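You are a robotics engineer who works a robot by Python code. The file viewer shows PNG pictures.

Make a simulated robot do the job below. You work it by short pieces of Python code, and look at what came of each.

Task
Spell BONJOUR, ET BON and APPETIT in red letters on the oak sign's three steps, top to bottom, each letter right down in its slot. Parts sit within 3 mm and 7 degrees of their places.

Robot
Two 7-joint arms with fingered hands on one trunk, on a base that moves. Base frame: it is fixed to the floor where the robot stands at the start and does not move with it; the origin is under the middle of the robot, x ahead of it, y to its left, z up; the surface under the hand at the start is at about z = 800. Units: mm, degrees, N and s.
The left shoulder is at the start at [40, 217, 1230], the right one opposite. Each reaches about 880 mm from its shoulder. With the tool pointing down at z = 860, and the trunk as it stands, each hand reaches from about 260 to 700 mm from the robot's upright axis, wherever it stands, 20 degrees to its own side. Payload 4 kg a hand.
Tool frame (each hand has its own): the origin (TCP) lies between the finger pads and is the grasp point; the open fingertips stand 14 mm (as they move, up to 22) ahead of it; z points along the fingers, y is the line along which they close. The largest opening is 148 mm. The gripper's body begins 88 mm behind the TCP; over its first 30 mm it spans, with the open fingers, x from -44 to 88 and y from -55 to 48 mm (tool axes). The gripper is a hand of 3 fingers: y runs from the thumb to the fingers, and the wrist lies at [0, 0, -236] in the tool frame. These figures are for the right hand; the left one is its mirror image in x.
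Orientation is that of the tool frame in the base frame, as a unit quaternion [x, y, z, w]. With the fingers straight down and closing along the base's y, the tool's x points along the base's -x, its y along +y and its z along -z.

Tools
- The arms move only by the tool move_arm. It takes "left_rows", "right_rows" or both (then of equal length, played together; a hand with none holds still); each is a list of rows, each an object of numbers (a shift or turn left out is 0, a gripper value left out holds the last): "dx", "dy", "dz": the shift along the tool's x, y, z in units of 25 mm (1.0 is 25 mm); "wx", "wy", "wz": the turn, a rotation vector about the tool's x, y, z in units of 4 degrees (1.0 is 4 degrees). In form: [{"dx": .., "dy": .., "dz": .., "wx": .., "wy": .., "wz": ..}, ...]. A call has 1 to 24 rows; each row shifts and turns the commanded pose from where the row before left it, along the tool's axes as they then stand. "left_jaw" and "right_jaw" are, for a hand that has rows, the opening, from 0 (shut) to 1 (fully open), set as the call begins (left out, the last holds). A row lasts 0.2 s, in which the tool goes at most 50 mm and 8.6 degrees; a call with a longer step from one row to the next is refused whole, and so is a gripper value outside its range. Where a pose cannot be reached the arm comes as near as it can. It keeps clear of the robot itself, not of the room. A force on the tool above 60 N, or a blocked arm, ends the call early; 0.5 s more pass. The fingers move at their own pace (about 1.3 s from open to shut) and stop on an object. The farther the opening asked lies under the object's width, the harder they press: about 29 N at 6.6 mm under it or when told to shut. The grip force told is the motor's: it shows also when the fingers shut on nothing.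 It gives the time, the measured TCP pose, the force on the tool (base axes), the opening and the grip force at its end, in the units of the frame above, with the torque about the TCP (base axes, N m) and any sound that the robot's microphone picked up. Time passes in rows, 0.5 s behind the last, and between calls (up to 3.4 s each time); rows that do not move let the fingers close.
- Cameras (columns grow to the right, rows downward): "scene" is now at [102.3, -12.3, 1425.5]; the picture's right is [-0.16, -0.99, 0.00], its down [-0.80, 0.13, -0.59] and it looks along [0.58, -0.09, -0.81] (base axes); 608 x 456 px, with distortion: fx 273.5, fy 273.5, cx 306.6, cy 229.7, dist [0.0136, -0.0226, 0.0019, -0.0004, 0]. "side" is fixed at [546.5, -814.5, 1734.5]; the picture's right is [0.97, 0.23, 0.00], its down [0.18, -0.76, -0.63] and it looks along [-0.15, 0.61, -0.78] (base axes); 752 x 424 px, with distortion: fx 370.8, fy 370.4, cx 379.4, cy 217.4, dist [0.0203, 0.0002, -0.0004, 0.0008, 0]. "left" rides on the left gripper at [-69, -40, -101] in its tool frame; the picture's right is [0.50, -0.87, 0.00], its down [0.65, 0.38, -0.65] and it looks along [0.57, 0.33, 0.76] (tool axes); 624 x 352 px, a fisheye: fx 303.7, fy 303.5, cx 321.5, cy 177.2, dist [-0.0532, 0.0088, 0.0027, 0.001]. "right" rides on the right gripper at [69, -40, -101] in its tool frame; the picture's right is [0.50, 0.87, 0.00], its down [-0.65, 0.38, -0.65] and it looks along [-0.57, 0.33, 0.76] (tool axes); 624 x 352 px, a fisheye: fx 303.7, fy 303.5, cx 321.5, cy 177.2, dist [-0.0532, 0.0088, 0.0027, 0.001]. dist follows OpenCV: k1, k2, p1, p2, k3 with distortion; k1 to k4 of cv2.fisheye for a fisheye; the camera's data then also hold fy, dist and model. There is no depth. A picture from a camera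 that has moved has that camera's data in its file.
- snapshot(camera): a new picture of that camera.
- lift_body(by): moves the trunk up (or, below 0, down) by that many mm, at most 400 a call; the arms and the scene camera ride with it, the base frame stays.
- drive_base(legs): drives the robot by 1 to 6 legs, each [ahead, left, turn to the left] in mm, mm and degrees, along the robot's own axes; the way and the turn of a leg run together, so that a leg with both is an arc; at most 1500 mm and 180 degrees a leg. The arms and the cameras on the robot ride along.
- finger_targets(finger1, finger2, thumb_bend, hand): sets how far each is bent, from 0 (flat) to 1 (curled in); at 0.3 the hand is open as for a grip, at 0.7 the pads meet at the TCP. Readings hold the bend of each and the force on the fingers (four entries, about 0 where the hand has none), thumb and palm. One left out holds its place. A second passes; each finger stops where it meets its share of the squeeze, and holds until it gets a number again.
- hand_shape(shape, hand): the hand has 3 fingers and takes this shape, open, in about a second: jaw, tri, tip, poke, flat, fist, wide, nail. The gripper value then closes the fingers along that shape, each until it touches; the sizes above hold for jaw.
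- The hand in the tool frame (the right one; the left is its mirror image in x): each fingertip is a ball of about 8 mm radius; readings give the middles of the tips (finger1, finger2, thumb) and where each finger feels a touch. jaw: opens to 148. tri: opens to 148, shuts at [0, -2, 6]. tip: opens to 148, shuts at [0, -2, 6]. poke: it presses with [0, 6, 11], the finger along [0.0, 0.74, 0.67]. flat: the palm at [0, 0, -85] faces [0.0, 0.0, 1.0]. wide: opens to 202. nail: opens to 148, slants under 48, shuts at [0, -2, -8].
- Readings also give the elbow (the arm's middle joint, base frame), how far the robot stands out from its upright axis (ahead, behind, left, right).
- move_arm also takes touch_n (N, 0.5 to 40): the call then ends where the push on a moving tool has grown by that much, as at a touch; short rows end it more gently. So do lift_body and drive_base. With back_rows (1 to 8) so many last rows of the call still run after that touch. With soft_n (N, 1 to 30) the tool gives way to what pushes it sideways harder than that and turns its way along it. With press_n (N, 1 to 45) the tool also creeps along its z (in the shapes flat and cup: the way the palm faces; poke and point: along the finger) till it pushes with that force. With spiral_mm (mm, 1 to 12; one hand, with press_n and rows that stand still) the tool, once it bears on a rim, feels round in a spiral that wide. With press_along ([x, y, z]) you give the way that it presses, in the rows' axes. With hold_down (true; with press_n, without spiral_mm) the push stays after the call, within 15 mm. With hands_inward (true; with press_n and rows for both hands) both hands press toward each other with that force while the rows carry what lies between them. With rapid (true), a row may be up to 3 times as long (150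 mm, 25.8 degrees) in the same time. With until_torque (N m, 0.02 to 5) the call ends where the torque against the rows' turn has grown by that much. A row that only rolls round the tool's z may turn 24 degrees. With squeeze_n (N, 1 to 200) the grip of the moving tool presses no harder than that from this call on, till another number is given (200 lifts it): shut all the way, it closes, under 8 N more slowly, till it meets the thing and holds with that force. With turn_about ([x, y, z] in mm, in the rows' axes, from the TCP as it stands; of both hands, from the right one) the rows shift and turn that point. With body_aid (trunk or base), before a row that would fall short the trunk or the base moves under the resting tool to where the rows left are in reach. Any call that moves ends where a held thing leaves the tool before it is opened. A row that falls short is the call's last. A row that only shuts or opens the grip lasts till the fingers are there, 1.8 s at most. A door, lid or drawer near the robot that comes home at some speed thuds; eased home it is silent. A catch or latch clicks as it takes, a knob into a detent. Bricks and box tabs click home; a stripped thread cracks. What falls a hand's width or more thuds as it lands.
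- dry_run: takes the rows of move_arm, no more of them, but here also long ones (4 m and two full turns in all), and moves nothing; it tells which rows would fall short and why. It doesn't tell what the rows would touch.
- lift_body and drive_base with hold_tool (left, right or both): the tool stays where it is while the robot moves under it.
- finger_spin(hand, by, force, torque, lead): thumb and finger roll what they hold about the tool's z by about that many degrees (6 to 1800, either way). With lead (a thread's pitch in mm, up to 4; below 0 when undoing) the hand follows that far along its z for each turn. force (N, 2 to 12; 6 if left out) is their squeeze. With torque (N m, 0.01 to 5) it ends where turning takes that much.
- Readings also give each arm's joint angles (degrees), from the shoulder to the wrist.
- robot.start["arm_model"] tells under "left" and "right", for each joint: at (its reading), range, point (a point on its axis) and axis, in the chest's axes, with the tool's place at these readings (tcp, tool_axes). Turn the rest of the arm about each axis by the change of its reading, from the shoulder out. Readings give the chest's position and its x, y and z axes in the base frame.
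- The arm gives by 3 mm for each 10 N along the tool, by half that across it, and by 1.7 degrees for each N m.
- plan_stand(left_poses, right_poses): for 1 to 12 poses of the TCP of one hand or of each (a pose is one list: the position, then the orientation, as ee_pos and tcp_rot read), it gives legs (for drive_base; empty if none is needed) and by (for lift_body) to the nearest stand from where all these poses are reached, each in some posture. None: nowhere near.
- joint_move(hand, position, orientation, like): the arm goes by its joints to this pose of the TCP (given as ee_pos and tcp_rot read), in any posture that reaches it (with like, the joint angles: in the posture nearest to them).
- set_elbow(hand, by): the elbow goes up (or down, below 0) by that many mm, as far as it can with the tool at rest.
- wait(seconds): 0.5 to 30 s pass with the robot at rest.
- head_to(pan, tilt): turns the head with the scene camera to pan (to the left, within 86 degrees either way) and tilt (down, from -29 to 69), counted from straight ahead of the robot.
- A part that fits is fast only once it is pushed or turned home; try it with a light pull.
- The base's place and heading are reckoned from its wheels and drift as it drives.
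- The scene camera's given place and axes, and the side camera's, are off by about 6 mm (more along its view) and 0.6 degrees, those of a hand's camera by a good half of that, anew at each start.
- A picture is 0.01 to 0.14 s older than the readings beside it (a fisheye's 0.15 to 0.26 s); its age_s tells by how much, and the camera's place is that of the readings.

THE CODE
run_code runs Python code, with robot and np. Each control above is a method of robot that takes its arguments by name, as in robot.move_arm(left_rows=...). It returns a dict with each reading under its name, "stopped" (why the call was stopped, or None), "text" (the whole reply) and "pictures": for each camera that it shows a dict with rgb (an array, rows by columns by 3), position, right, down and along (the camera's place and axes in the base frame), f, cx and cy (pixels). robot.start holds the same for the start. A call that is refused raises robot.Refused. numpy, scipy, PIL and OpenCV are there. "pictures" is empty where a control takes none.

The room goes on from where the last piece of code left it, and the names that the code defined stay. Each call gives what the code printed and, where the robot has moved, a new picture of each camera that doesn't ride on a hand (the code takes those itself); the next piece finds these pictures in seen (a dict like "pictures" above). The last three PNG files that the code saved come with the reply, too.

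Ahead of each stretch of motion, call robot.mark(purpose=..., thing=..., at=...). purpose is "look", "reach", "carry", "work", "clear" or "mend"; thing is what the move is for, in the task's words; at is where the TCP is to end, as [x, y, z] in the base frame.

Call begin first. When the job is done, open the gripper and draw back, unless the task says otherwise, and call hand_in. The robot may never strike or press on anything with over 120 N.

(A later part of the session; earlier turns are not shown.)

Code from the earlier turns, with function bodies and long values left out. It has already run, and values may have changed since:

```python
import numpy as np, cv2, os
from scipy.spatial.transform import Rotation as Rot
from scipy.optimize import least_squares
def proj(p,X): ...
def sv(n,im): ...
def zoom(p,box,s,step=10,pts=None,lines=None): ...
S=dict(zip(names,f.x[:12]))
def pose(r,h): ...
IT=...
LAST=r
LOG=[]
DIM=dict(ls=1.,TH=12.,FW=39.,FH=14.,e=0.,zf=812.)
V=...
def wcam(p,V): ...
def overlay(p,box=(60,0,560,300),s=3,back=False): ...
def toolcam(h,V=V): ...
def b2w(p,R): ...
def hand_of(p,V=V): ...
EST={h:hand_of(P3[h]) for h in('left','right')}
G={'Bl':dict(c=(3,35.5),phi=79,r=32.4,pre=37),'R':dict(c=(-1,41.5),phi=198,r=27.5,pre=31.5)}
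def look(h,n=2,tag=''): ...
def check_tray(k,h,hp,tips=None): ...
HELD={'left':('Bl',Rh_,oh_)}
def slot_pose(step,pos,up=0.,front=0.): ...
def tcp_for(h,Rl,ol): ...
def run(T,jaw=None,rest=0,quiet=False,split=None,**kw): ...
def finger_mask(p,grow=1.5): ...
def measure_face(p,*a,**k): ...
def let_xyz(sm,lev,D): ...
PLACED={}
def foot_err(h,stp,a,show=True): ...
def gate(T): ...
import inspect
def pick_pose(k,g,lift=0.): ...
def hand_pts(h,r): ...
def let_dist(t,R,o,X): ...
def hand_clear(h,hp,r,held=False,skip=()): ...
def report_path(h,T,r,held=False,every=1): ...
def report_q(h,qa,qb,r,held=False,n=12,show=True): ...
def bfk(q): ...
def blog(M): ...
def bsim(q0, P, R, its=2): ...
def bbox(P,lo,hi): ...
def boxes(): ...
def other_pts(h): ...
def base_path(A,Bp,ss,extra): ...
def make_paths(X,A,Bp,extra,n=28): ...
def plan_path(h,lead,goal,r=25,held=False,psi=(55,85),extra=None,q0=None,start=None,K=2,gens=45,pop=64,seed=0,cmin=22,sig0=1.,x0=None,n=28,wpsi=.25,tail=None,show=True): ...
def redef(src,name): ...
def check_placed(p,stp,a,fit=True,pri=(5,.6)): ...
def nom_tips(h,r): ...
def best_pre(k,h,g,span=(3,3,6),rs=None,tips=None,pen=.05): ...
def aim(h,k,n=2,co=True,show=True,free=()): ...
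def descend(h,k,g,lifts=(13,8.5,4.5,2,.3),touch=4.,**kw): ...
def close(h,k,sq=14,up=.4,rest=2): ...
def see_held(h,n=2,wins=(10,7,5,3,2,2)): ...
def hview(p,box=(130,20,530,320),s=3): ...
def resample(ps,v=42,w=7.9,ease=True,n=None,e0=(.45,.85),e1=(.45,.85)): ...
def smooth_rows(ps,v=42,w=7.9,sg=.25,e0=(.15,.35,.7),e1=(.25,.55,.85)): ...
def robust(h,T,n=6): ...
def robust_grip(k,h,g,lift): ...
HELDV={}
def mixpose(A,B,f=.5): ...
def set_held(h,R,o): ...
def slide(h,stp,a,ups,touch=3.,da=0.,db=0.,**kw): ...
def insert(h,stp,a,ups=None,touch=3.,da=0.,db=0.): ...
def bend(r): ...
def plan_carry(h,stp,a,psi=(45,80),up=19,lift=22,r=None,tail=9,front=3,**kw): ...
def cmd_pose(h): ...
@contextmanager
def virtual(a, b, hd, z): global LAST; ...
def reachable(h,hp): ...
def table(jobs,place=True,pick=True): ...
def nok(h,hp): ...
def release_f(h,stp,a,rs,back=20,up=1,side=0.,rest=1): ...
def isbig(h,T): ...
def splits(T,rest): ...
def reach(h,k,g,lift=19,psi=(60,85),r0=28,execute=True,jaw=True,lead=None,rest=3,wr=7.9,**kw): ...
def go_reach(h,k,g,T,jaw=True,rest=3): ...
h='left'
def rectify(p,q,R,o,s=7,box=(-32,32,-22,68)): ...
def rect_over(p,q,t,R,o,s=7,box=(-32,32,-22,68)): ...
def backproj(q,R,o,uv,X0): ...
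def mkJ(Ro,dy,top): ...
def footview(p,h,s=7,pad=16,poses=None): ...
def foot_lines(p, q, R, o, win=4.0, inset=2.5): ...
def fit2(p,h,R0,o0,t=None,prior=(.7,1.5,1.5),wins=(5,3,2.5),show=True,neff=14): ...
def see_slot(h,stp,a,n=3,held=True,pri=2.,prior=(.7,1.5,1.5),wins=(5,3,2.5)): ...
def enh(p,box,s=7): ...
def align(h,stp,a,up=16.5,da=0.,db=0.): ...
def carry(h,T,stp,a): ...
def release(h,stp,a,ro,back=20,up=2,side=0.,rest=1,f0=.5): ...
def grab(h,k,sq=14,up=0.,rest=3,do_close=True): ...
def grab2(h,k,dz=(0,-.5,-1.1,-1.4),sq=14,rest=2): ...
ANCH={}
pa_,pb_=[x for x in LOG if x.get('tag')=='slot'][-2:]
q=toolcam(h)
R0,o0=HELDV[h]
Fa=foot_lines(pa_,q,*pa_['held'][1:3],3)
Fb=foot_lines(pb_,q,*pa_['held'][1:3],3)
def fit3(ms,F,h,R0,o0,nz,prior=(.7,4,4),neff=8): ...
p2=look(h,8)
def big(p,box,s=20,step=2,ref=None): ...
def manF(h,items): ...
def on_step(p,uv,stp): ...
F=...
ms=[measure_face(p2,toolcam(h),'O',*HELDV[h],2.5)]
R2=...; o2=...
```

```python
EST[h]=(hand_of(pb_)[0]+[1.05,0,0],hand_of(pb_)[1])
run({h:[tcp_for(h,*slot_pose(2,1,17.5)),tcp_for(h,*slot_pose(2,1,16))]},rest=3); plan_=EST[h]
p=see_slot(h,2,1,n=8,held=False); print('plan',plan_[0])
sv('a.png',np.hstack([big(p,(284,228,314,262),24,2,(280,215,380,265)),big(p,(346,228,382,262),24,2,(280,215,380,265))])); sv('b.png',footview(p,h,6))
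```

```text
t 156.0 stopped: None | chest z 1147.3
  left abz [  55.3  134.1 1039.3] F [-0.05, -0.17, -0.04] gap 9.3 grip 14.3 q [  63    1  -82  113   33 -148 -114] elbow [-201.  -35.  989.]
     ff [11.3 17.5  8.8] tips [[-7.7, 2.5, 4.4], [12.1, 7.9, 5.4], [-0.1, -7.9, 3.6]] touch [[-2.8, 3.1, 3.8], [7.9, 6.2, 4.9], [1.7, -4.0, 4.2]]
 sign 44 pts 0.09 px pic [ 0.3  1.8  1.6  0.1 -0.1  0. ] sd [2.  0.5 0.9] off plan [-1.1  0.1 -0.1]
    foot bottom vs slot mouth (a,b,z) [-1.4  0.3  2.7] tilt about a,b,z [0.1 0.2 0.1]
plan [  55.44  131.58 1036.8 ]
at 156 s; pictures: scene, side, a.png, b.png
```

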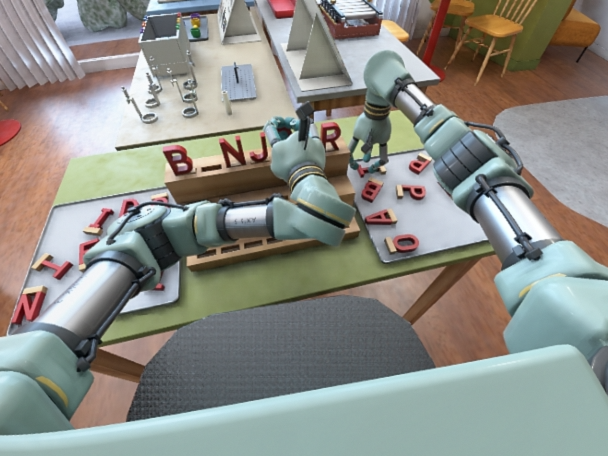

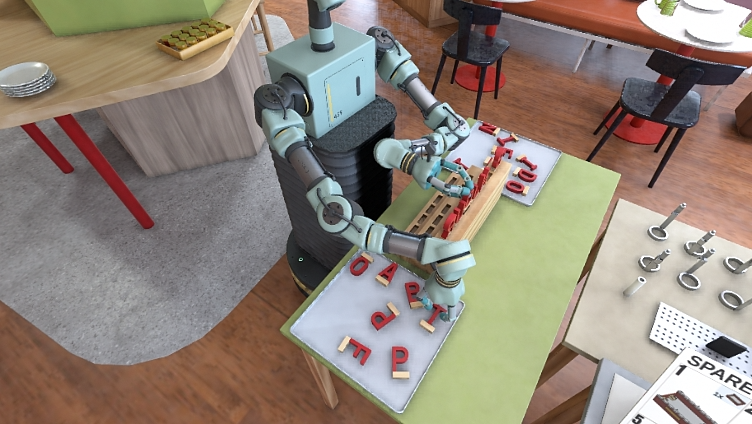

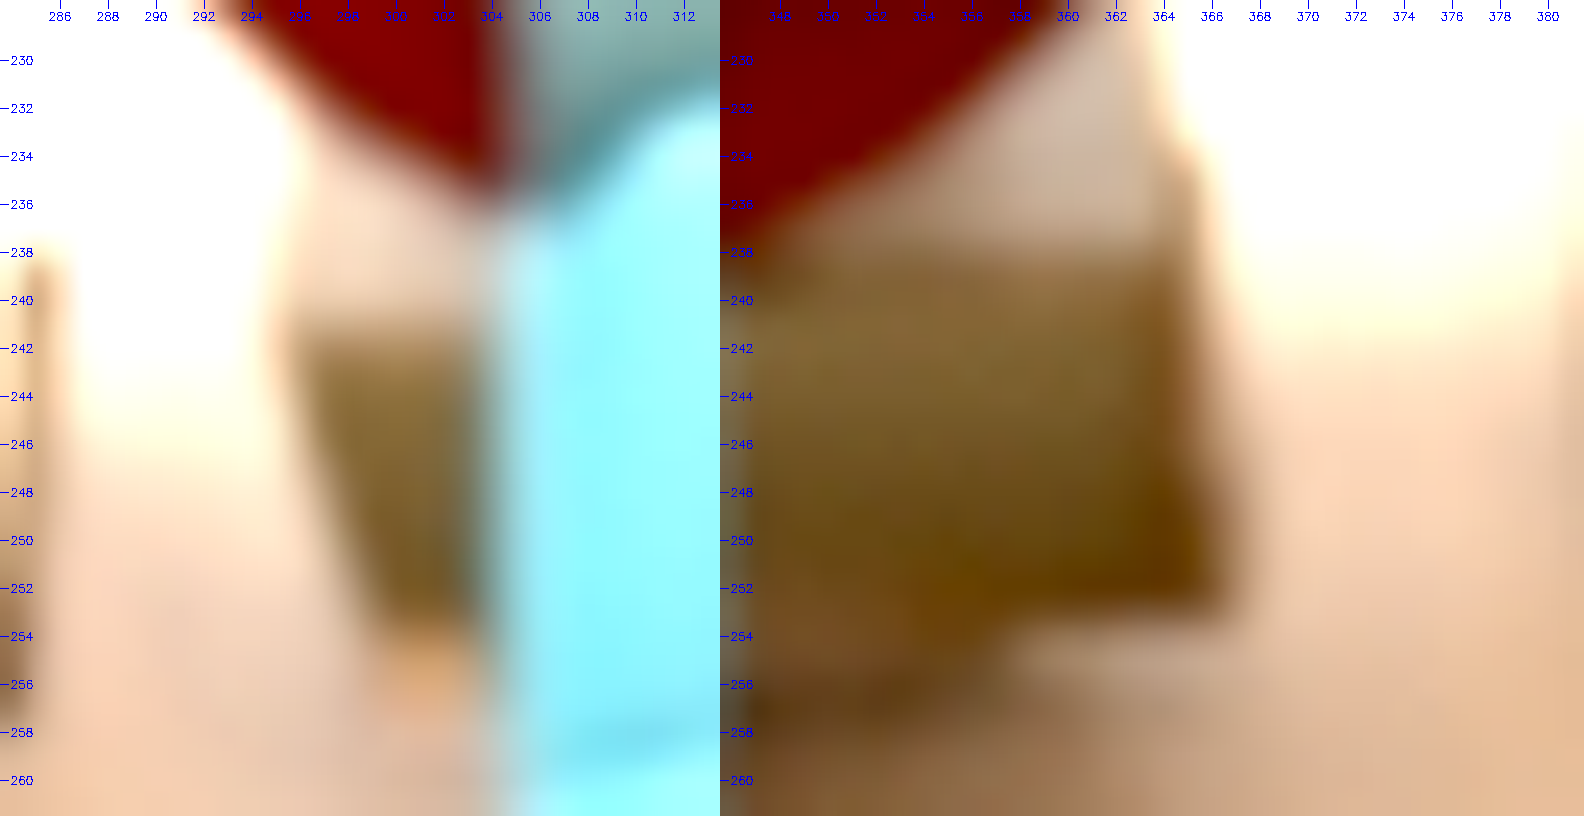

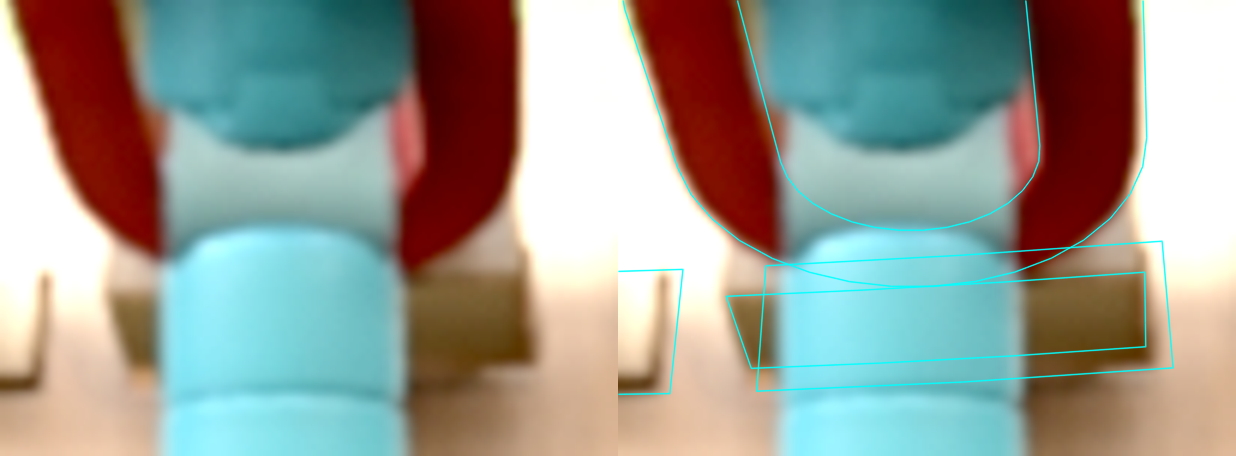

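```python
X=on_step(p,[(299.3,257.5),(367.2,253.3),(365.6,233.8),(286,238.4)],2); print(X.round(1)); sh=np.mean([51-(X[0,0]+X[1,0])/2,71.6-X[2,0],20.6-X[3,0]]); print('shift',sh)
EST[h]=(EST[h][0]+[sh,0,0],EST[h][1]); p['occ']=finger_mask(p)
F=manF(h,[('top',(299,241.2)),('top',(362,237.6)),('L',(297.1,247.5)),('R',(364.4,244)),('bot',(302,253.7))]); R2,o2=fit3([measure_face(p,toolcam(h),'O',*HELDV[h],2.5)],F,h,*HELDV[h],ANCH[h],prior=(.7,1,1),neff=8); set_held(h,R2,o2); e,ang=foot_err(h,2,1)
assert np.abs(e[:2]).max()<1.2
r=insert(h,2,1,ups=[15.3,14.3,13.3,12.2,11,9,6,3.5,2,1,0,-1,-2,-3],touch=2.)
p=see_slot(h,2,1,held=False); sv('a.png',footview(p,h,6))
```

```text
[[ 29.2 133.1]
 [ 70.3 133.4]
 [ 70.3 148. ]
 [ 19.5 147.9]]
shift 1.2183612153848908
41 0.18 [-0.1  0.4  0.3  0.2  0.  -0.3  0.5  0.1] [('top', -0.1), ('top', -0.2), ('L', 0.2), ('R', 0.3), ('bot', -0.2)] TCP in letter [ 4.5 60.2  2.2]
    foot bottom vs slot mouth (a,b,z) [-0.6  0.6  2.6] tilt about a,b,z [0.3 0.5 0.1]
t 157.8 stopped: stopped in row 6 (left hand): the force on the tool changed by as much as was asked; the commanded pose now lies on the row's line, as far along as the tool got | chest z 1147.3
  left abz [  54.1  133.1 1035.3] F [-0.6, -0.3, 0.7] gap 8.9 grip 13.8 q [  63    2  -82  112   33 -147 -114] elbow [-197.  -40.  984.]
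     ff [10.3 18.1  8.8] tips [[-7.7, 2.5, 4.4], [12.1, 7.9, 5.4], [-0.1, -7.9, 3.6]] touch [[-1.5, 4.1, 4.8], [8.2, 5.5, 5.0], [3.8, -3.3, 3.9]]
!! left stopped in row 6 (left hand): the force on the tool changed by as much as was asked; the commanded pose now lies on the row's line, as far along as the tool got off by [-1.4   1.54 17.37]
   went down 4.0 -> foot bottom at -1.4
 sign 49 pts 0.07 px pic [ 0.3  1.2  1.6  0.1 -0.1 -0.1] sd [2.  0.5 0.8] off plan [ 0.3 -1.1 -1.9]
    foot bottom vs slot mouth (a,b,z) [-1.1  0.7 -0.7] tilt about a,b,z [0.2 0.  0.1]
at 158 s; pictures: scene, side, a.png
```

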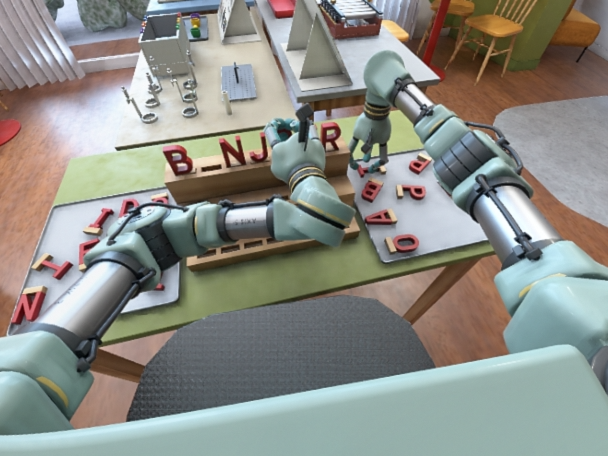

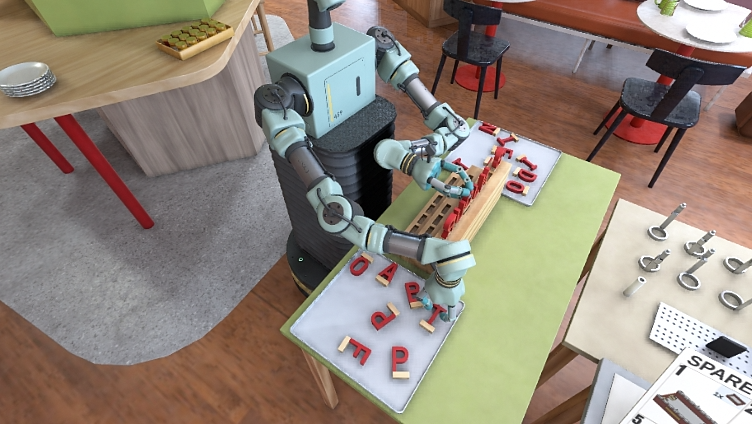

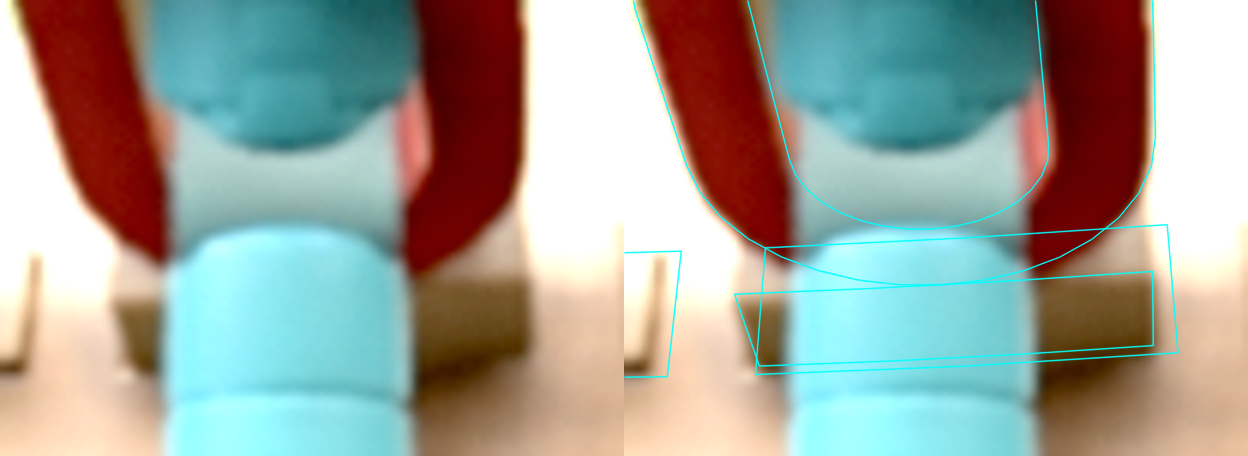

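```python
p2=look(h,8); V['pic%d'%p2['id']]=V['pic%d'%p['id']].copy()
sv('a.png',np.hstack([big(p2,(278,228,314,262),22,2,(280,215,380,265)),big(p2,(346,228,382,262),22,2,(280,215,380,265))]))
c=cmd_pose(h); print(EST[h][0]-c[0])
```

```text
[-0.06 -0.27 -1.48]
at 158 s; pictures: scene, side, a.png
```

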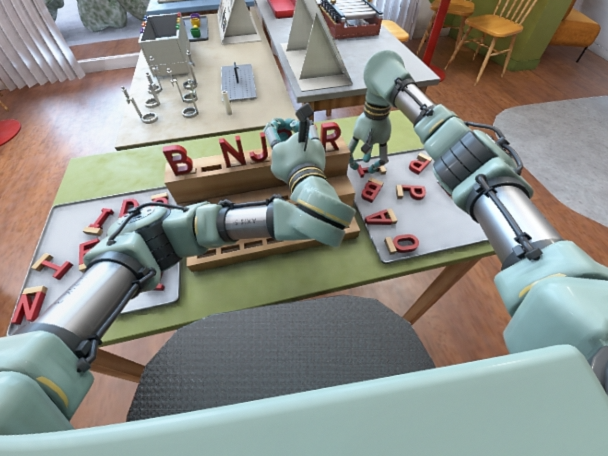

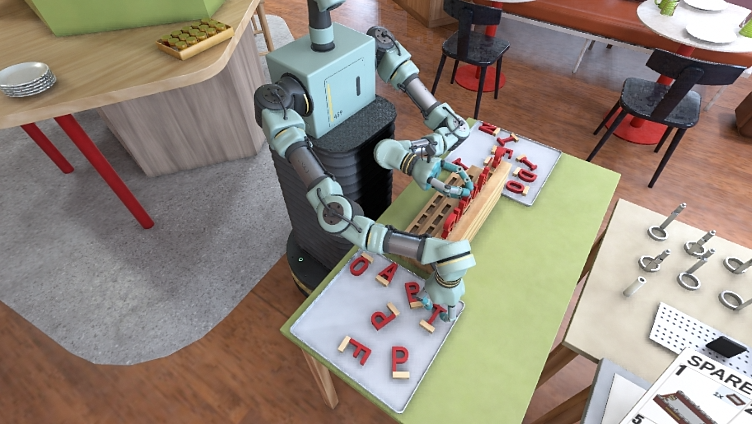

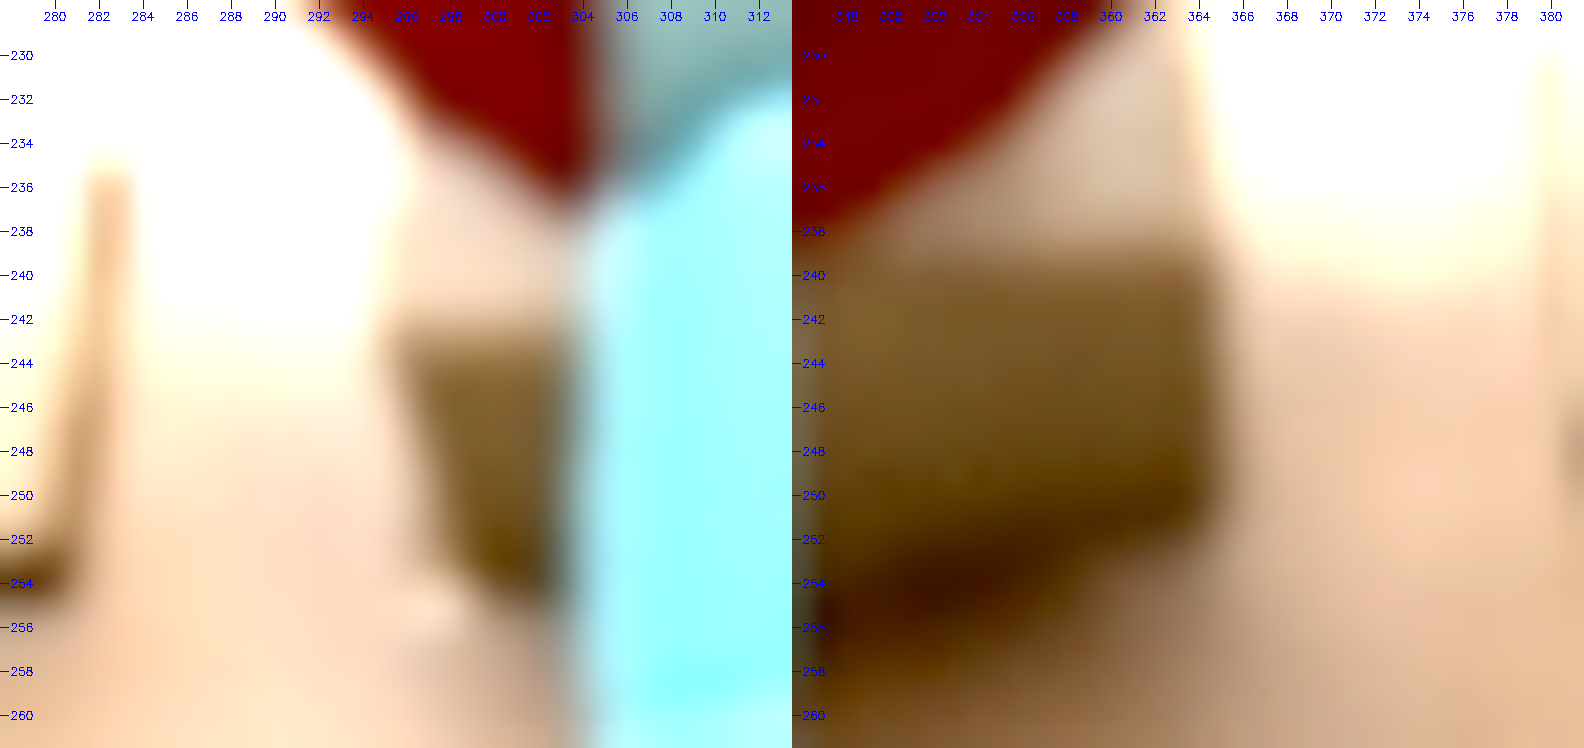

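```python
def nudge_down(h,d,depth=15.,touch=2.5,lift=.5):
    s0=EST[h]; d=np.array([*d,0.]); z0=b2w(*pose(LAST,h))[0][2]
    T=[(s0[0]+d*.5+[0,0,lift],s0[1]),(s0[0]+d+[0,0,lift*.6],s0[1])]+[(s0[0]+d-[0,0,z],s0[1]) for z in(0,.8,1.8,3,5,7.5,9.5,11,12,13,14,15,16) if z<=depth]
    r=run({h:T},touch_n=touch); print('   went down %.1f'%(z0-b2w(*pose(r,h))[0][2])); return r
r=nudge_down(h,(-.9,.9))
p=see_slot(h,2,1,held=False,n=6); sv('a.png',footview(p,h,6))
```

```text
t 161.1 stopped: stopped in row 14 (left hand): the force on the tool changed by as much as was asked; the commanded pose now lies on the row's line, as far along as the tool got | chest z 1147.3
  left abz [  53.1  134.5 1024.3] F [-1.6, -0.8, 0.2] gap 8.5 grip 14.0 q [  62    2  -83  112   31 -146 -113] elbow [-208.  -40.  984.]
     ff [ 9.9 18.3  8.9] tips [[-7.7, 2.5, 4.4], [12.1, 7.9, 5.4], [-0.1, -7.9, 3.6]] touch [[-2.0, 3.7, 4.5], [7.8, 6.0, 5.7], [3.3, -4.3, 5.5]]
!! left stopped in row 14 (left hand): the force on the tool changed by as much as was asked; the commanded pose now lies on the row's line, as far along as the tool got off by [-0.46  1.63  5.89]
   went down 11.0
 sign 72 pts 0.1 px pic [ 1.6  1.9  1.2  0.1 -0.1 -0. ] sd [0.6 0.4 0.7] off plan [ 1.3 -1.8 -2.6]
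    foot bottom vs slot mouth (a,b,z) [ -1.2   1.3 -12.4] tilt about a,b,z [0.2 0.  0.1]
at 161 s; pictures: scene, side, a.png
```

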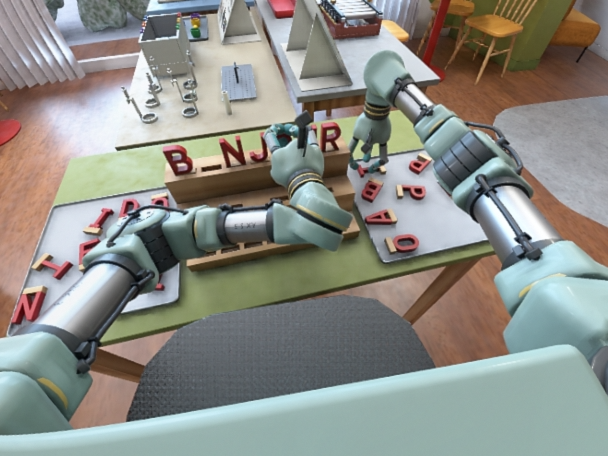

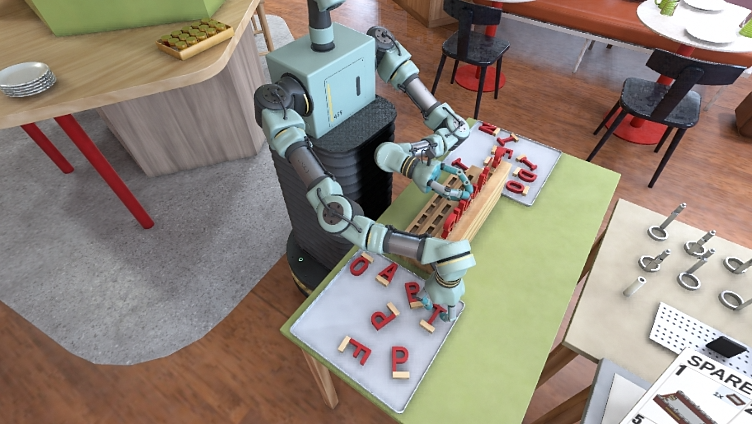

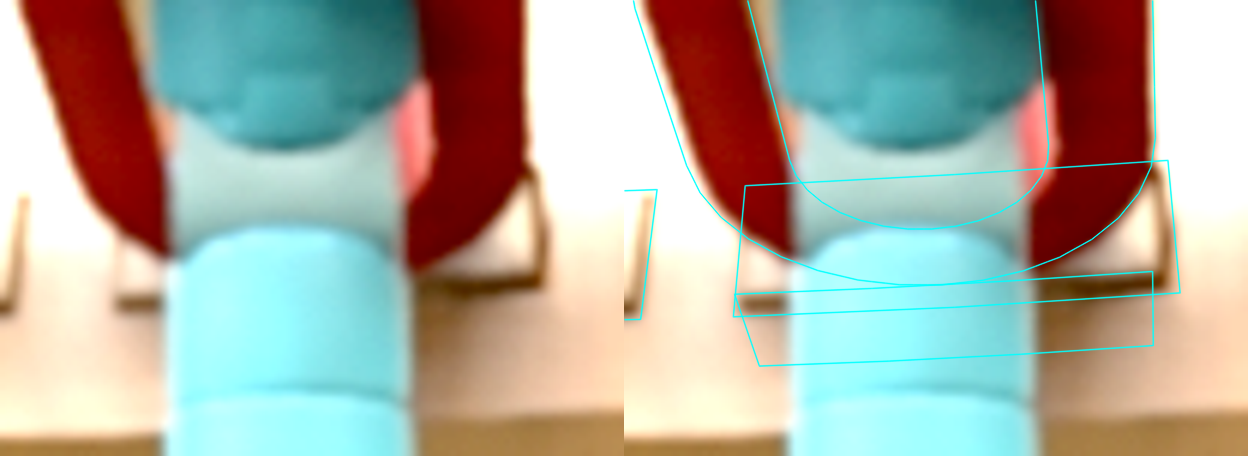

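```python
def plan_release(h,stp,a,rs=np.arange(14,34,.5),want=1.6,span=4):
    k,R_,o_=HELD[h]; Rw,ow=slot_pose(stp,a,1.2); Rt=EST[h][1]; pt=ow-Rt@o_; pt=.5*(pt+EST[h][0]); out=[]
    for r_ in rs:
        P,rr=hand_pts(h,r_); P,rr=P[:39],rr[:39]; X0=pt+P@Rt.T
        for dx in np.arange(-span,span+.1,.5):
            for dz in np.arange(-span,span+.1,.5):
                X=X0+[dx,0,dz]; own=(let_dist(IT[k][0],Rw,ow,X)-rr).min(); stp_=(bbox(X,[-194,60*stp,700],[194,180,ow[2]-1.2])-rr).min()-1.5
                nb=min([(let_dist(IT[v[0]][0],v[1],v[2],X)-rr).min() for kk,v in PLACED.items() if kk[0]==stp and abs(kk[1]-a)<1.6]+[9])
                out.append((min(own,stp_,nb,want)-.12*np.hypot(dx,dz)-.01*r_+.02*min(own,stp_,nb,4),r_,dx,dz,round(own,1),round(stp_,1),round(nb,1)))
    out.sort(key=lambda x:-x[0]); print(' release r %.1f shift %.1f %.1f own %.1f step %.1f nb %.1f'%out[0][1:]); return out[0][1:4]
ro,dx,dz=plan_release(h,2,1,np.arange(15,21,.5))
r=release(h,2,1,ro,up=dz,side=dx,back=19,f0=.7)
p=look(h); sv('b.png',check_placed(p,2,1))
```

```text
release r 19.5 shift -0.5 0.0 own 1.6 step 14.9 nb 2.1
t 163.3 stopped: None | chest z 1147.3
  left abz [  52.9  113.5 1023.1] F [1.0, -0.6, 0.4] gap 23.9 grip 0.0 q [  59    1  -82  115   31 -150 -113] elbow [-199.  -49.  967.]
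     ff [0.  0.  0.1] tips [[-17.3, 9.9, 6.7], [16.6, 9.8, 5.6], [-0.6, -19.0, 6.5]] touch None
 placed On pts 110 res 0.15 offset [-0.6 -0.2  1.2] tilt [-0.4  0.7 -0.2] pic [ 2.8  1.1  2.1 -0.1 -0.4  0.1]
at 163 s; pictures: scene, side, b.png
```

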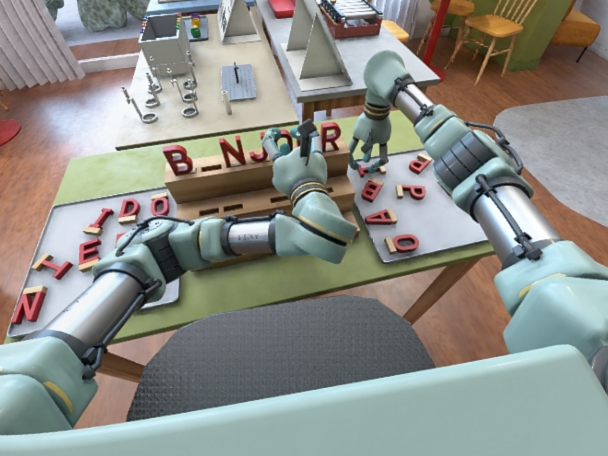

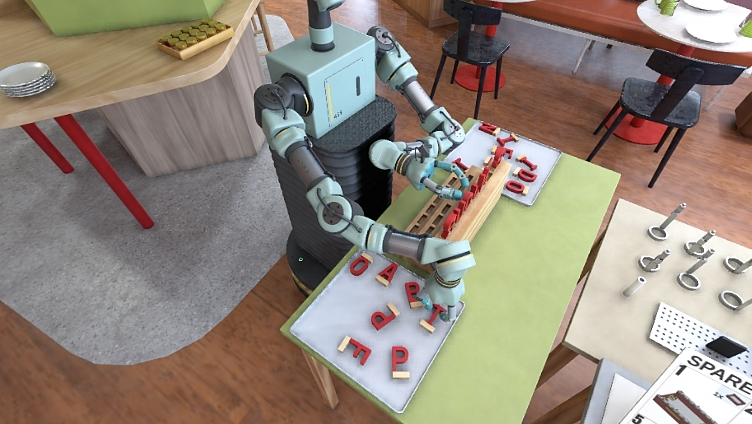

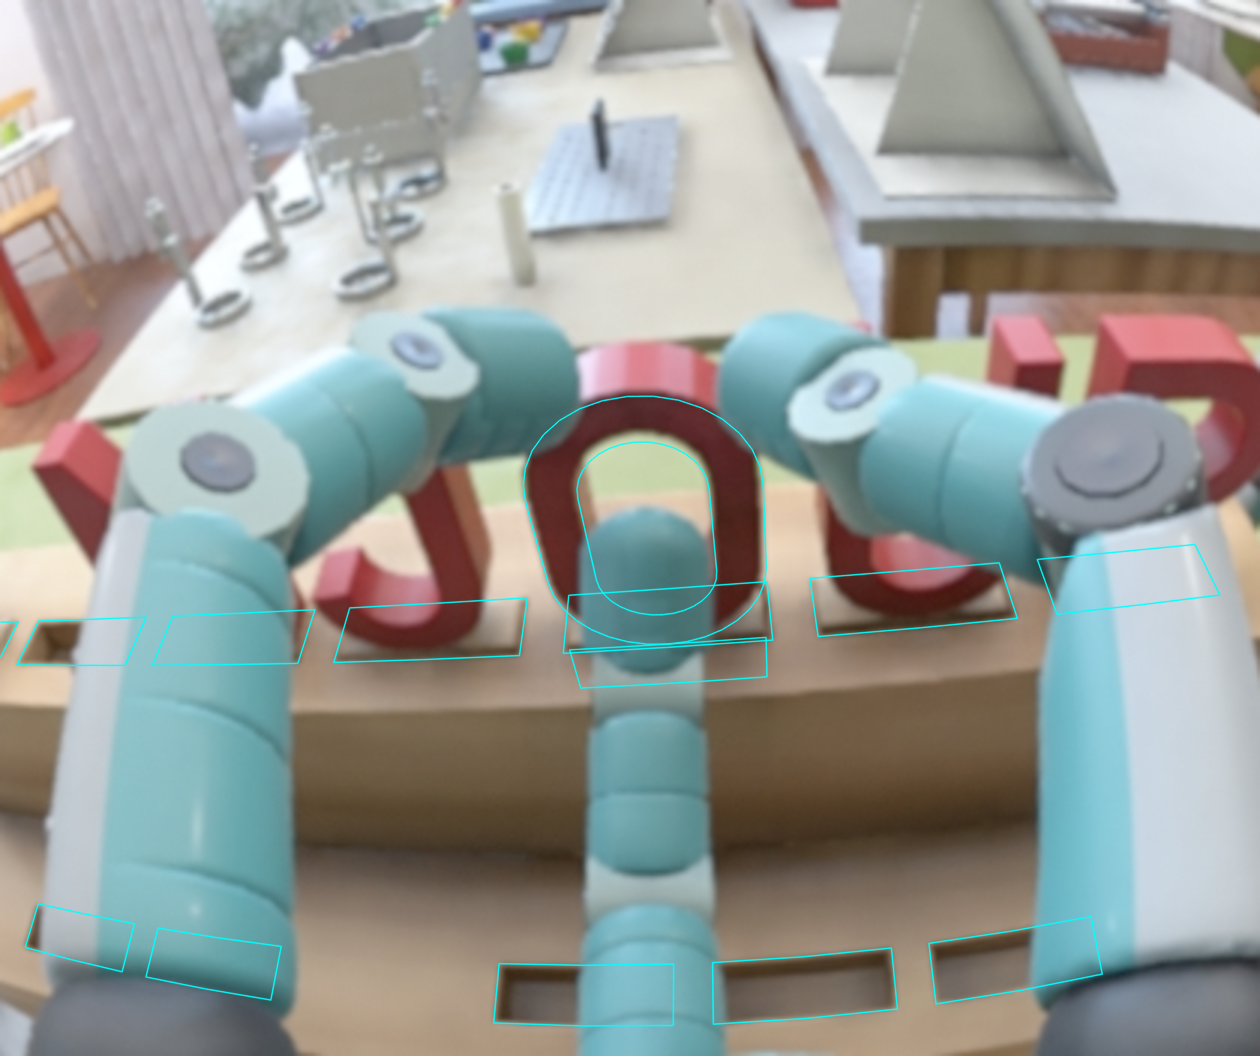

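```python
src=inspect.getsource(foot_lines).replace("vis=inimg(p,uv)&inimg(p,uv-3*nv)&inimg(p,uv+2*nv)","vis=inimg(pm,uv)&inimg(pm,uv-2.5*nv)&inimg(pm,uv+1.5*nv)").replace("    fw,fh=","    pm=dict(p,occ=finger_mask(p,-3.5))\n    fw,fh=").replace("(8 if n==40 else 7)","(6 if n==40 else 6)")
redef(src,'foot_lines')
redef(inspect.getsource(grab).replace("ANCH[h]=.5*((-o1@R1)[2]+(-HELDV[h][1]@HELDV[h][0])[2]);","ANCH[h]=.75*(-o1@R1)[2]+.25*(-HELDV[h][1]@HELDV[h][0])[2];").replace("prior=(.7,2,2.5)","prior=(.45,2,2.5)"),'grab')
redef(inspect.getsource(see_slot).replace("prior=(.7,1.5,1.5)","prior=(.35,1.5,2.)"),'see_slot'); redef(inspect.getsource(carry).replace("prior=(.7,2,2)","prior=(.35,2.5,3)"),'carry')
G['Of']=dict(c=(0,57),phi=30,r=12,pre=18.3); print(robust_grip('Of',h,G['Of'],1.5))
T=reach(h,'Of',G['Of'],lift=21,r0=20,psi=(50,85),wr=12.,execute=False,gens=90)
```

```text
(array([2.3, 1.8, 2.3]), [[-15.8, 66.1, -3.9], [-0.0, 38.7, -3.9], [15.8, 66.1, -3.9]])
cost 28.7 {'rows': 18.9, 'len': 6.5, 'joints': 3.1, 'bend': 0.2} psi 58 extra -1 q [  62   34  -49   79  113 -137   33] x [ -86 -123   60    3    6  -27    9   23  -10   -2    0   -2   -5  -17   -7    3    1    1]
0 [  47  111 1019] z [ 0.01  1.   -0.09] [  59    3  -81  118   31 -148 -112] psi 62 arm (14, 56) hand (10.3, '@On') err 0
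3 [  1  89 990] z [ 0.22  0.92 -0.32] [  52   15  -69  135   39 -135 -102] psi 55 arm (26, 47) hand (26.4, 'sign') err 0
6 [-67  76 966] z [ 0.29  0.75 -0.6 ] [  43   19  -42  141   73 -143  -82] psi 40 arm (51, 19) hand (25.3, 'sign') err 0
9 [-152   70  950] z [ 0.21  0.6  -0.77] [  47   33  -37  140  100 -146  -43] psi 48 arm (95, 58) hand (22.3, 'sign') err 0
12 [-227   78  926] z [ 0.08  0.51 -0.86] [  47   43  -36  134  104 -141  -17] psi 54 arm (123, 48) hand (23.7, 'sign') err 1
15 [-269  108  891] z [-0.01  0.36 -0.93] [  49   45  -39  120  105 -138    6] psi 57 arm (128, 36) hand (31.4, 'sign') err 1
18 [-275  154  861] z [-0.02  0.12 -0.99] [  57   39  -46   94  111 -137   26] psi 58 arm (117, 26) hand (26.1, '@Bl') err 1
21 [-269  177  838] z [-0. -0. -1.] [  60   34  -48   79  111 -136   31] psi 57 arm (106, 22) hand (10.8, 'Of') err 1
min hand clearance 10.3 rows 22 min margin [109.  26.  66.   3.  51.  16.  60.]
at 163 s; pictures: scene, side
```

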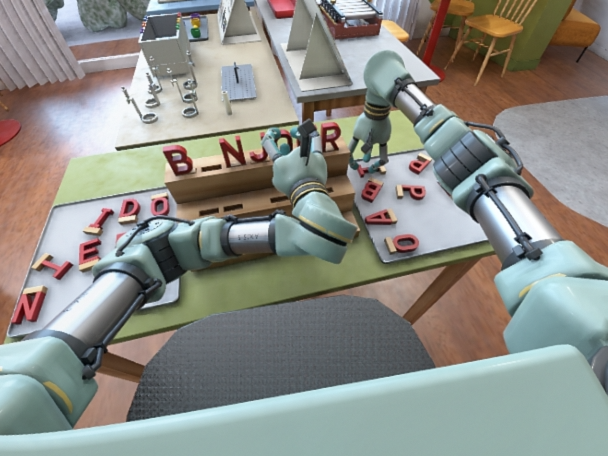

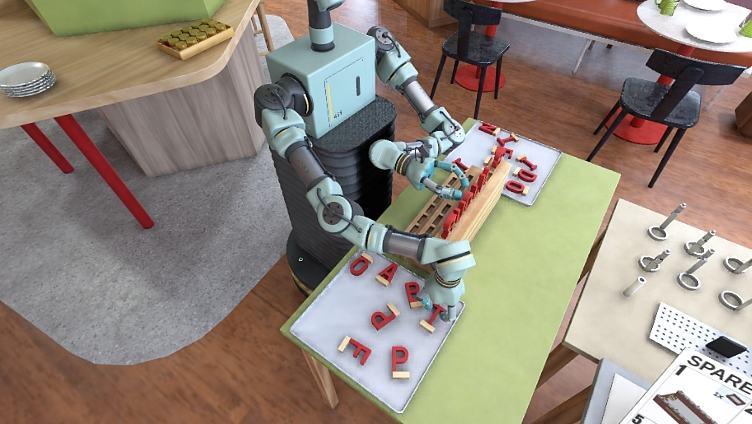

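```python
go_reach(h,'Of',G['Of'],T,jaw=False)
p=aim(h,'Of'); sv('b.png',overlay(p,(100,0,540,352),2.6)); print(check_tray('Of',h,pick_pose('Of',G['Of'],1.5)))
```

```text
t 169.4 stopped: None | chest z 1146.1
  left abz [-269.9  177.2  838.5] F [0.21, -0.18, -0.17] gap 23.6 grip 0.1 q [  62   35  -51   78  111 -133   31] elbow [-413.  -61. 1022.]
     ff [0. 0. 0.] tips [[-17.3, 9.9, 6.7], [16.6, 9.8, 5.6], [-0.6, -19.0, 6.5]] touch None
 aim [('E1', 93, 0.21), ('E2', 107, 0.22), ('L', 49, 0.38), ('I', 129, 0.16), ('Of', 94, 0.14)] 
   pic [-0.7  0.4  2.2  0.3  0.1  0.1] sd [0.1 0.2 0.1] off plan [-0.2  0.6  0.1] [-0.3  0.2 -0. ] letter moved {'Of': array([ 0.1, -0.4, -0. ])}
(array([3.7, 1.7, 3.2]), [[-17.2, 67.0, -4.6], [-0.2, 37.7, -3.5], [16.2, 67.0, -4.4]])
at 169 s; pictures: scene, side, b.png
```

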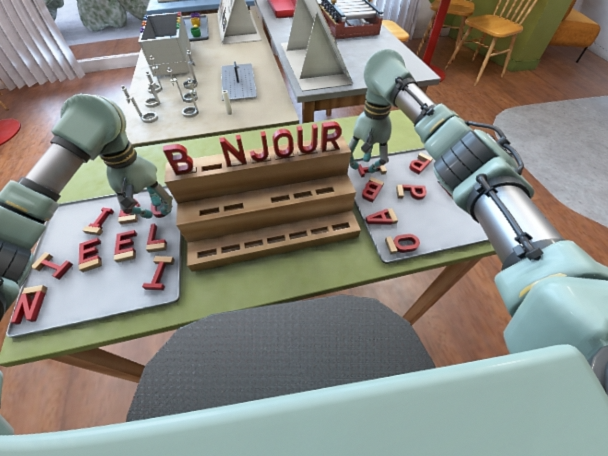

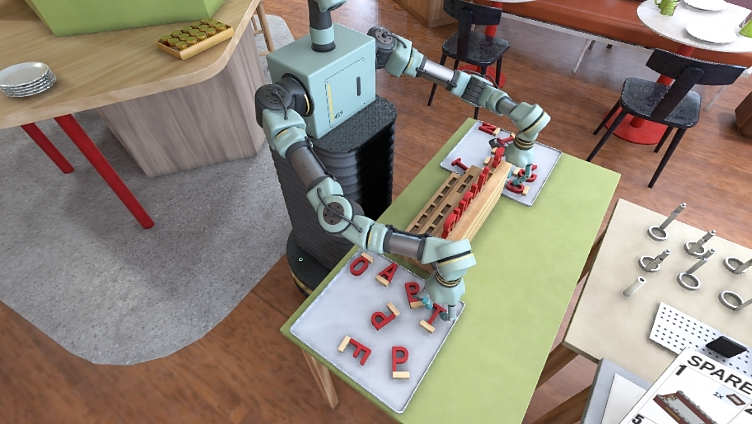

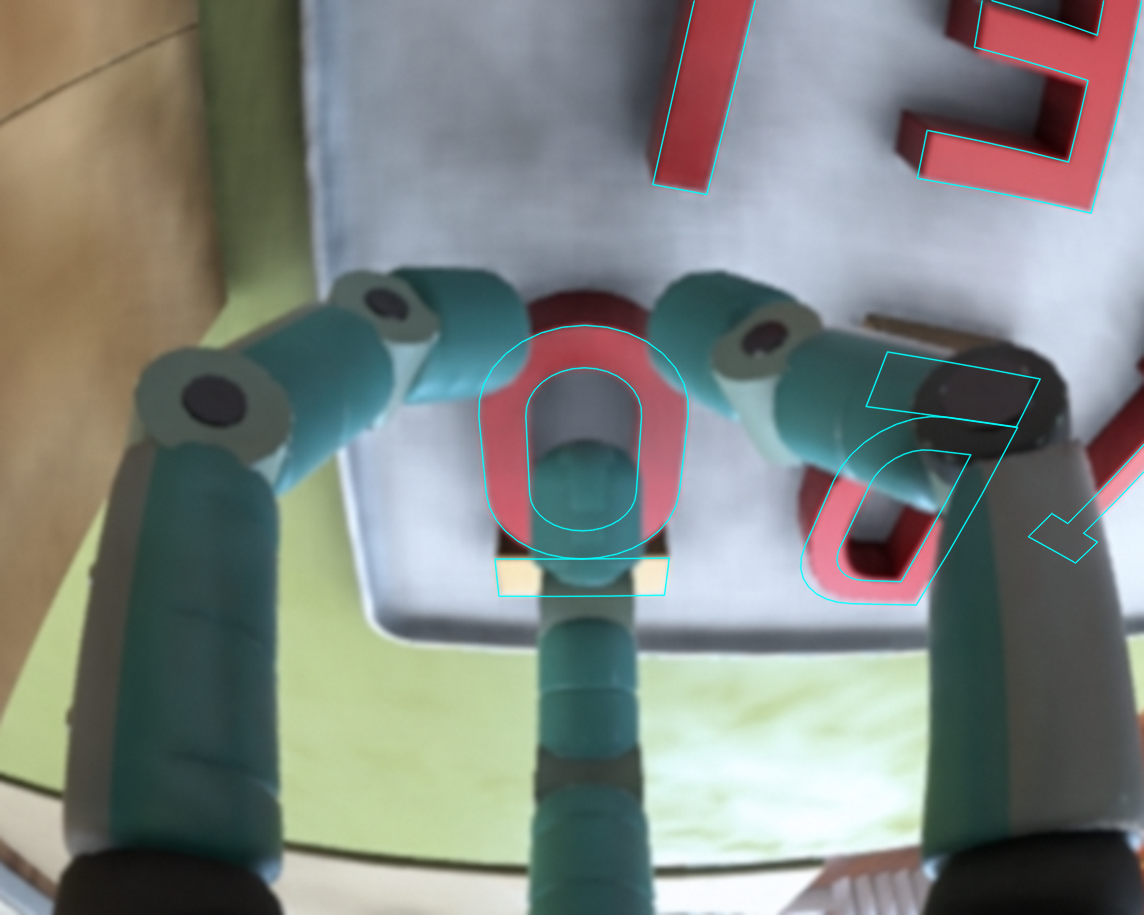

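```python
G['Of']['c']=(0.2,56.6)
r=descend(h,'Of',G['Of'],lifts=(17.5,13.5,9,5.5,2.8,1.4))
if not r['stopped']: p=grab2(h,'Of',dz=(0,-.6,-1.4,-1.9))
```

```text
t 171.0 stopped: None | chest z 1146.1
  left abz [-270.   175.3  818.9] F [-0.6, -0.3, -0.5] gap 23.6 grip 0.0 q [  60   34  -50   78  107 -130   28] elbow [-411.  -65. 1006.]
     ff [0.  0.1 0. ] tips [[-17.3, 9.9, 6.7], [16.6, 9.8, 5.6], [-0.6, -19.0, 6.5]] touch None
t 173.3 stopped: None | chest z 1146.6
  left abz [-268.3  177.8  819.2] F [-0.85, 0.88, 3.38] gap 10.2 grip 13.9 q [  60   34  -50   78  107 -130   28] elbow [-405.  -64. 1006.]
     ff [12.2 20.9 10.2] tips [[-8.6, 0.2, 3.4], [11.7, 7.6, 6.2], [-0.1, -10.5, 4.4]] touch [[-3.3, 1.9, 3.7], [7.6, 5.2, 6.6], [2.2, -5.5, 3.3]]
 grab Of [('E1', 59), ('E2', 114), ('L', 50), ('I', 173)] hand off plan [1.4 0.5 2. ]
   shift in closing [-1.7 -2.5  0. ] [0.  0.  0.1]
 fit2 red 48 pts 0.12 px bias 0.3/-0.3 foot [('bot', 0.4), ('bot', -0.4), ('top', 0.4), ('top', -0.4), ('L', 0.1), ('R', 0.1)] moved [ 0.3 -0.   0.2] [ 0.   0.3 -0.2]
   TCP in letter [ 2.2 58.8  2.1] tips in letter [[-2.3, 66.1, -1.3], [1.4, 44.8, -4.0], [11.2, 64.0, -2.3]] bend [0.71, 0.67, 0.68]
at 173 s; pictures: scene, side, b.png
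```

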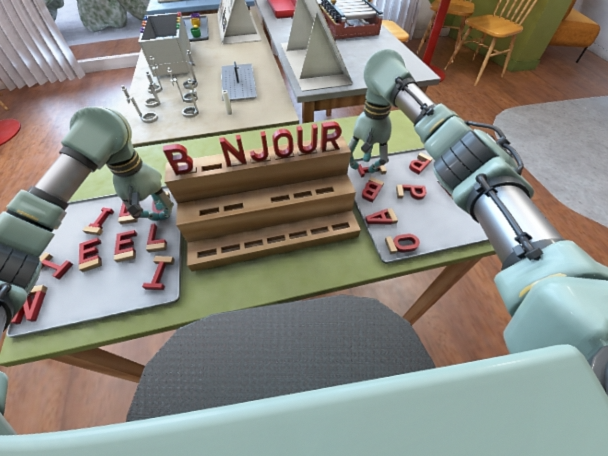

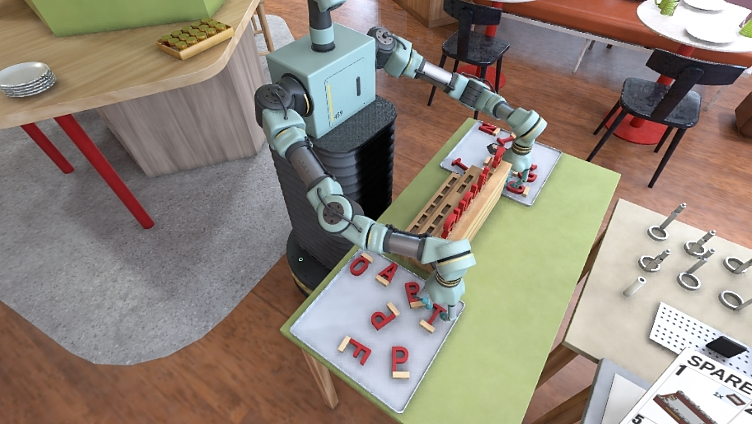

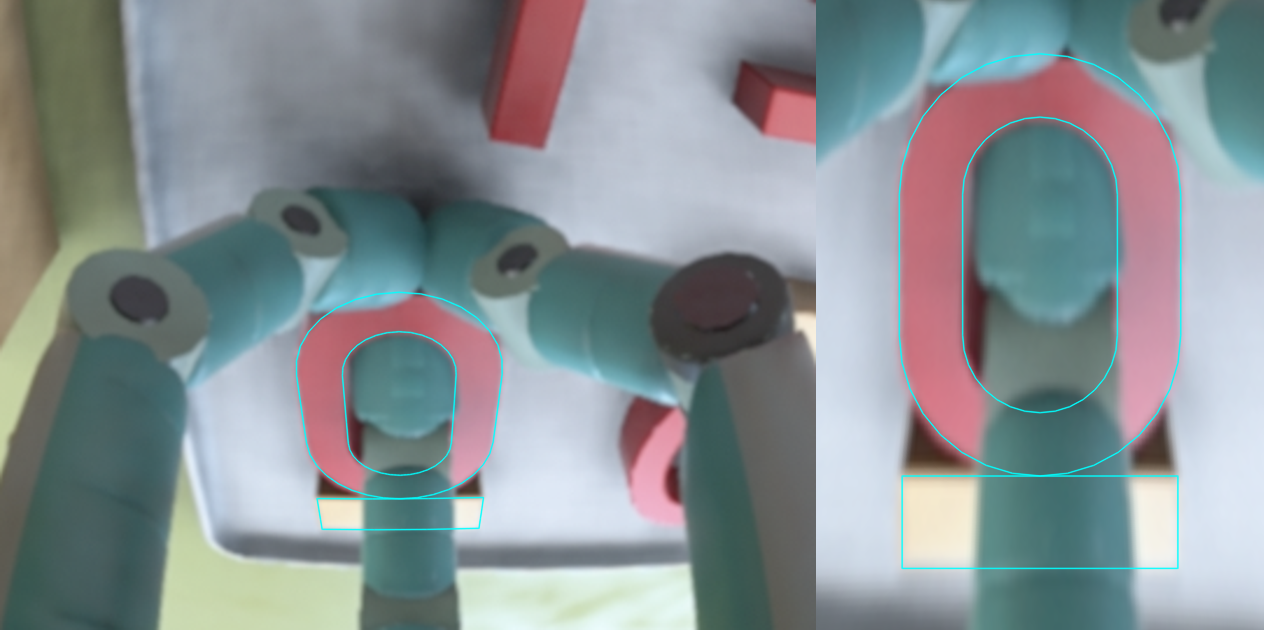

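```python
def predict(h,rv):
    R,o=HELDV[h]; c=-o@R; Rn=R@Rot.from_rotvec(np.radians(rv)).as_matrix(); set_held(h,Rn,-Rn@c)
predict(h,[1.8,-.7,4.])
T=plan_carry(h,2,-2,psi=(60,85),up=19,wr=12.,tail=9,front=14,gens=100); robust(h,T,2)
```

```text
cost 29.4 {'rows': 17.1, 'len': 6.6, 'joints': 2.7, 'hand': 2.6, 'bend': 0.4} psi 77 extra 1 q [  67   27  -85  138   41 -152 -102] x [-14 -47  50  24  25  -2   6  -8  10 -11   5  -3  16  21  14   1  -1   0]
0 [-269  177  824] z [ 0.  0. -1.] [  60   34  -50   78  108 -131   28] psi 59 arm (106, 22) hand (2.7, 'table') err 0
3 [-277  187  869] z [-0.14  0.15 -0.98] [  64   35  -53   87  106 -138   21] psi 61 arm (113, 16) hand (18.6, '@Bl') err 0
6 [-290  193  922] z [-0.29  0.42 -0.86] [  64   38  -53  103   98 -146    2] psi 62 arm (119, 14) hand (15.0, '@Bl') err 1
9 [-293  184  967] z [-0.31  0.7  -0.64] [  59   42  -52  121   78 -143  -28] psi 63 arm (125, 16) hand (21.0, '@Bl') err 1
12 [-259  177 1030] z [-0.21  0.93 -0.3 ] [  61   46  -63  133   49 -128  -57] psi 71 arm (131, 16) hand (16.1, '@Bl') err 1
15 [-173  180 1111] z [-0.09  0.99  0.06] [  73   39  -80  133   30 -127  -79] psi 80 arm (106, 41) hand (32.7, '@Bl') err 2
18 [-108  135 1070] z [-0.03  1.    0.01] [  71   28  -87  136   39 -146  -98] psi 80 arm (49, 45) hand (10.5, '@Nr') err 1
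21 [-100  132 1038] z [-0.01  1.   -0.04] [  70   28  -90  135   40 -147 -100] psi 82 arm (39, 38) hand (5.4, 'sign') err 1
min clearance (5.4, 'sign') rows 22 min margin [95. 50. 57.  7. 53. 13. 72.] max step 11.0
    [  71   27  -91  134   41 -149  -99] psi 82 max step 11.0 max q7 99.0
    [  70   28  -91  135   39 -146 -102] psi 82 max step 12.0 max q7 102.0
at 173 s; pictures: scene, side
```

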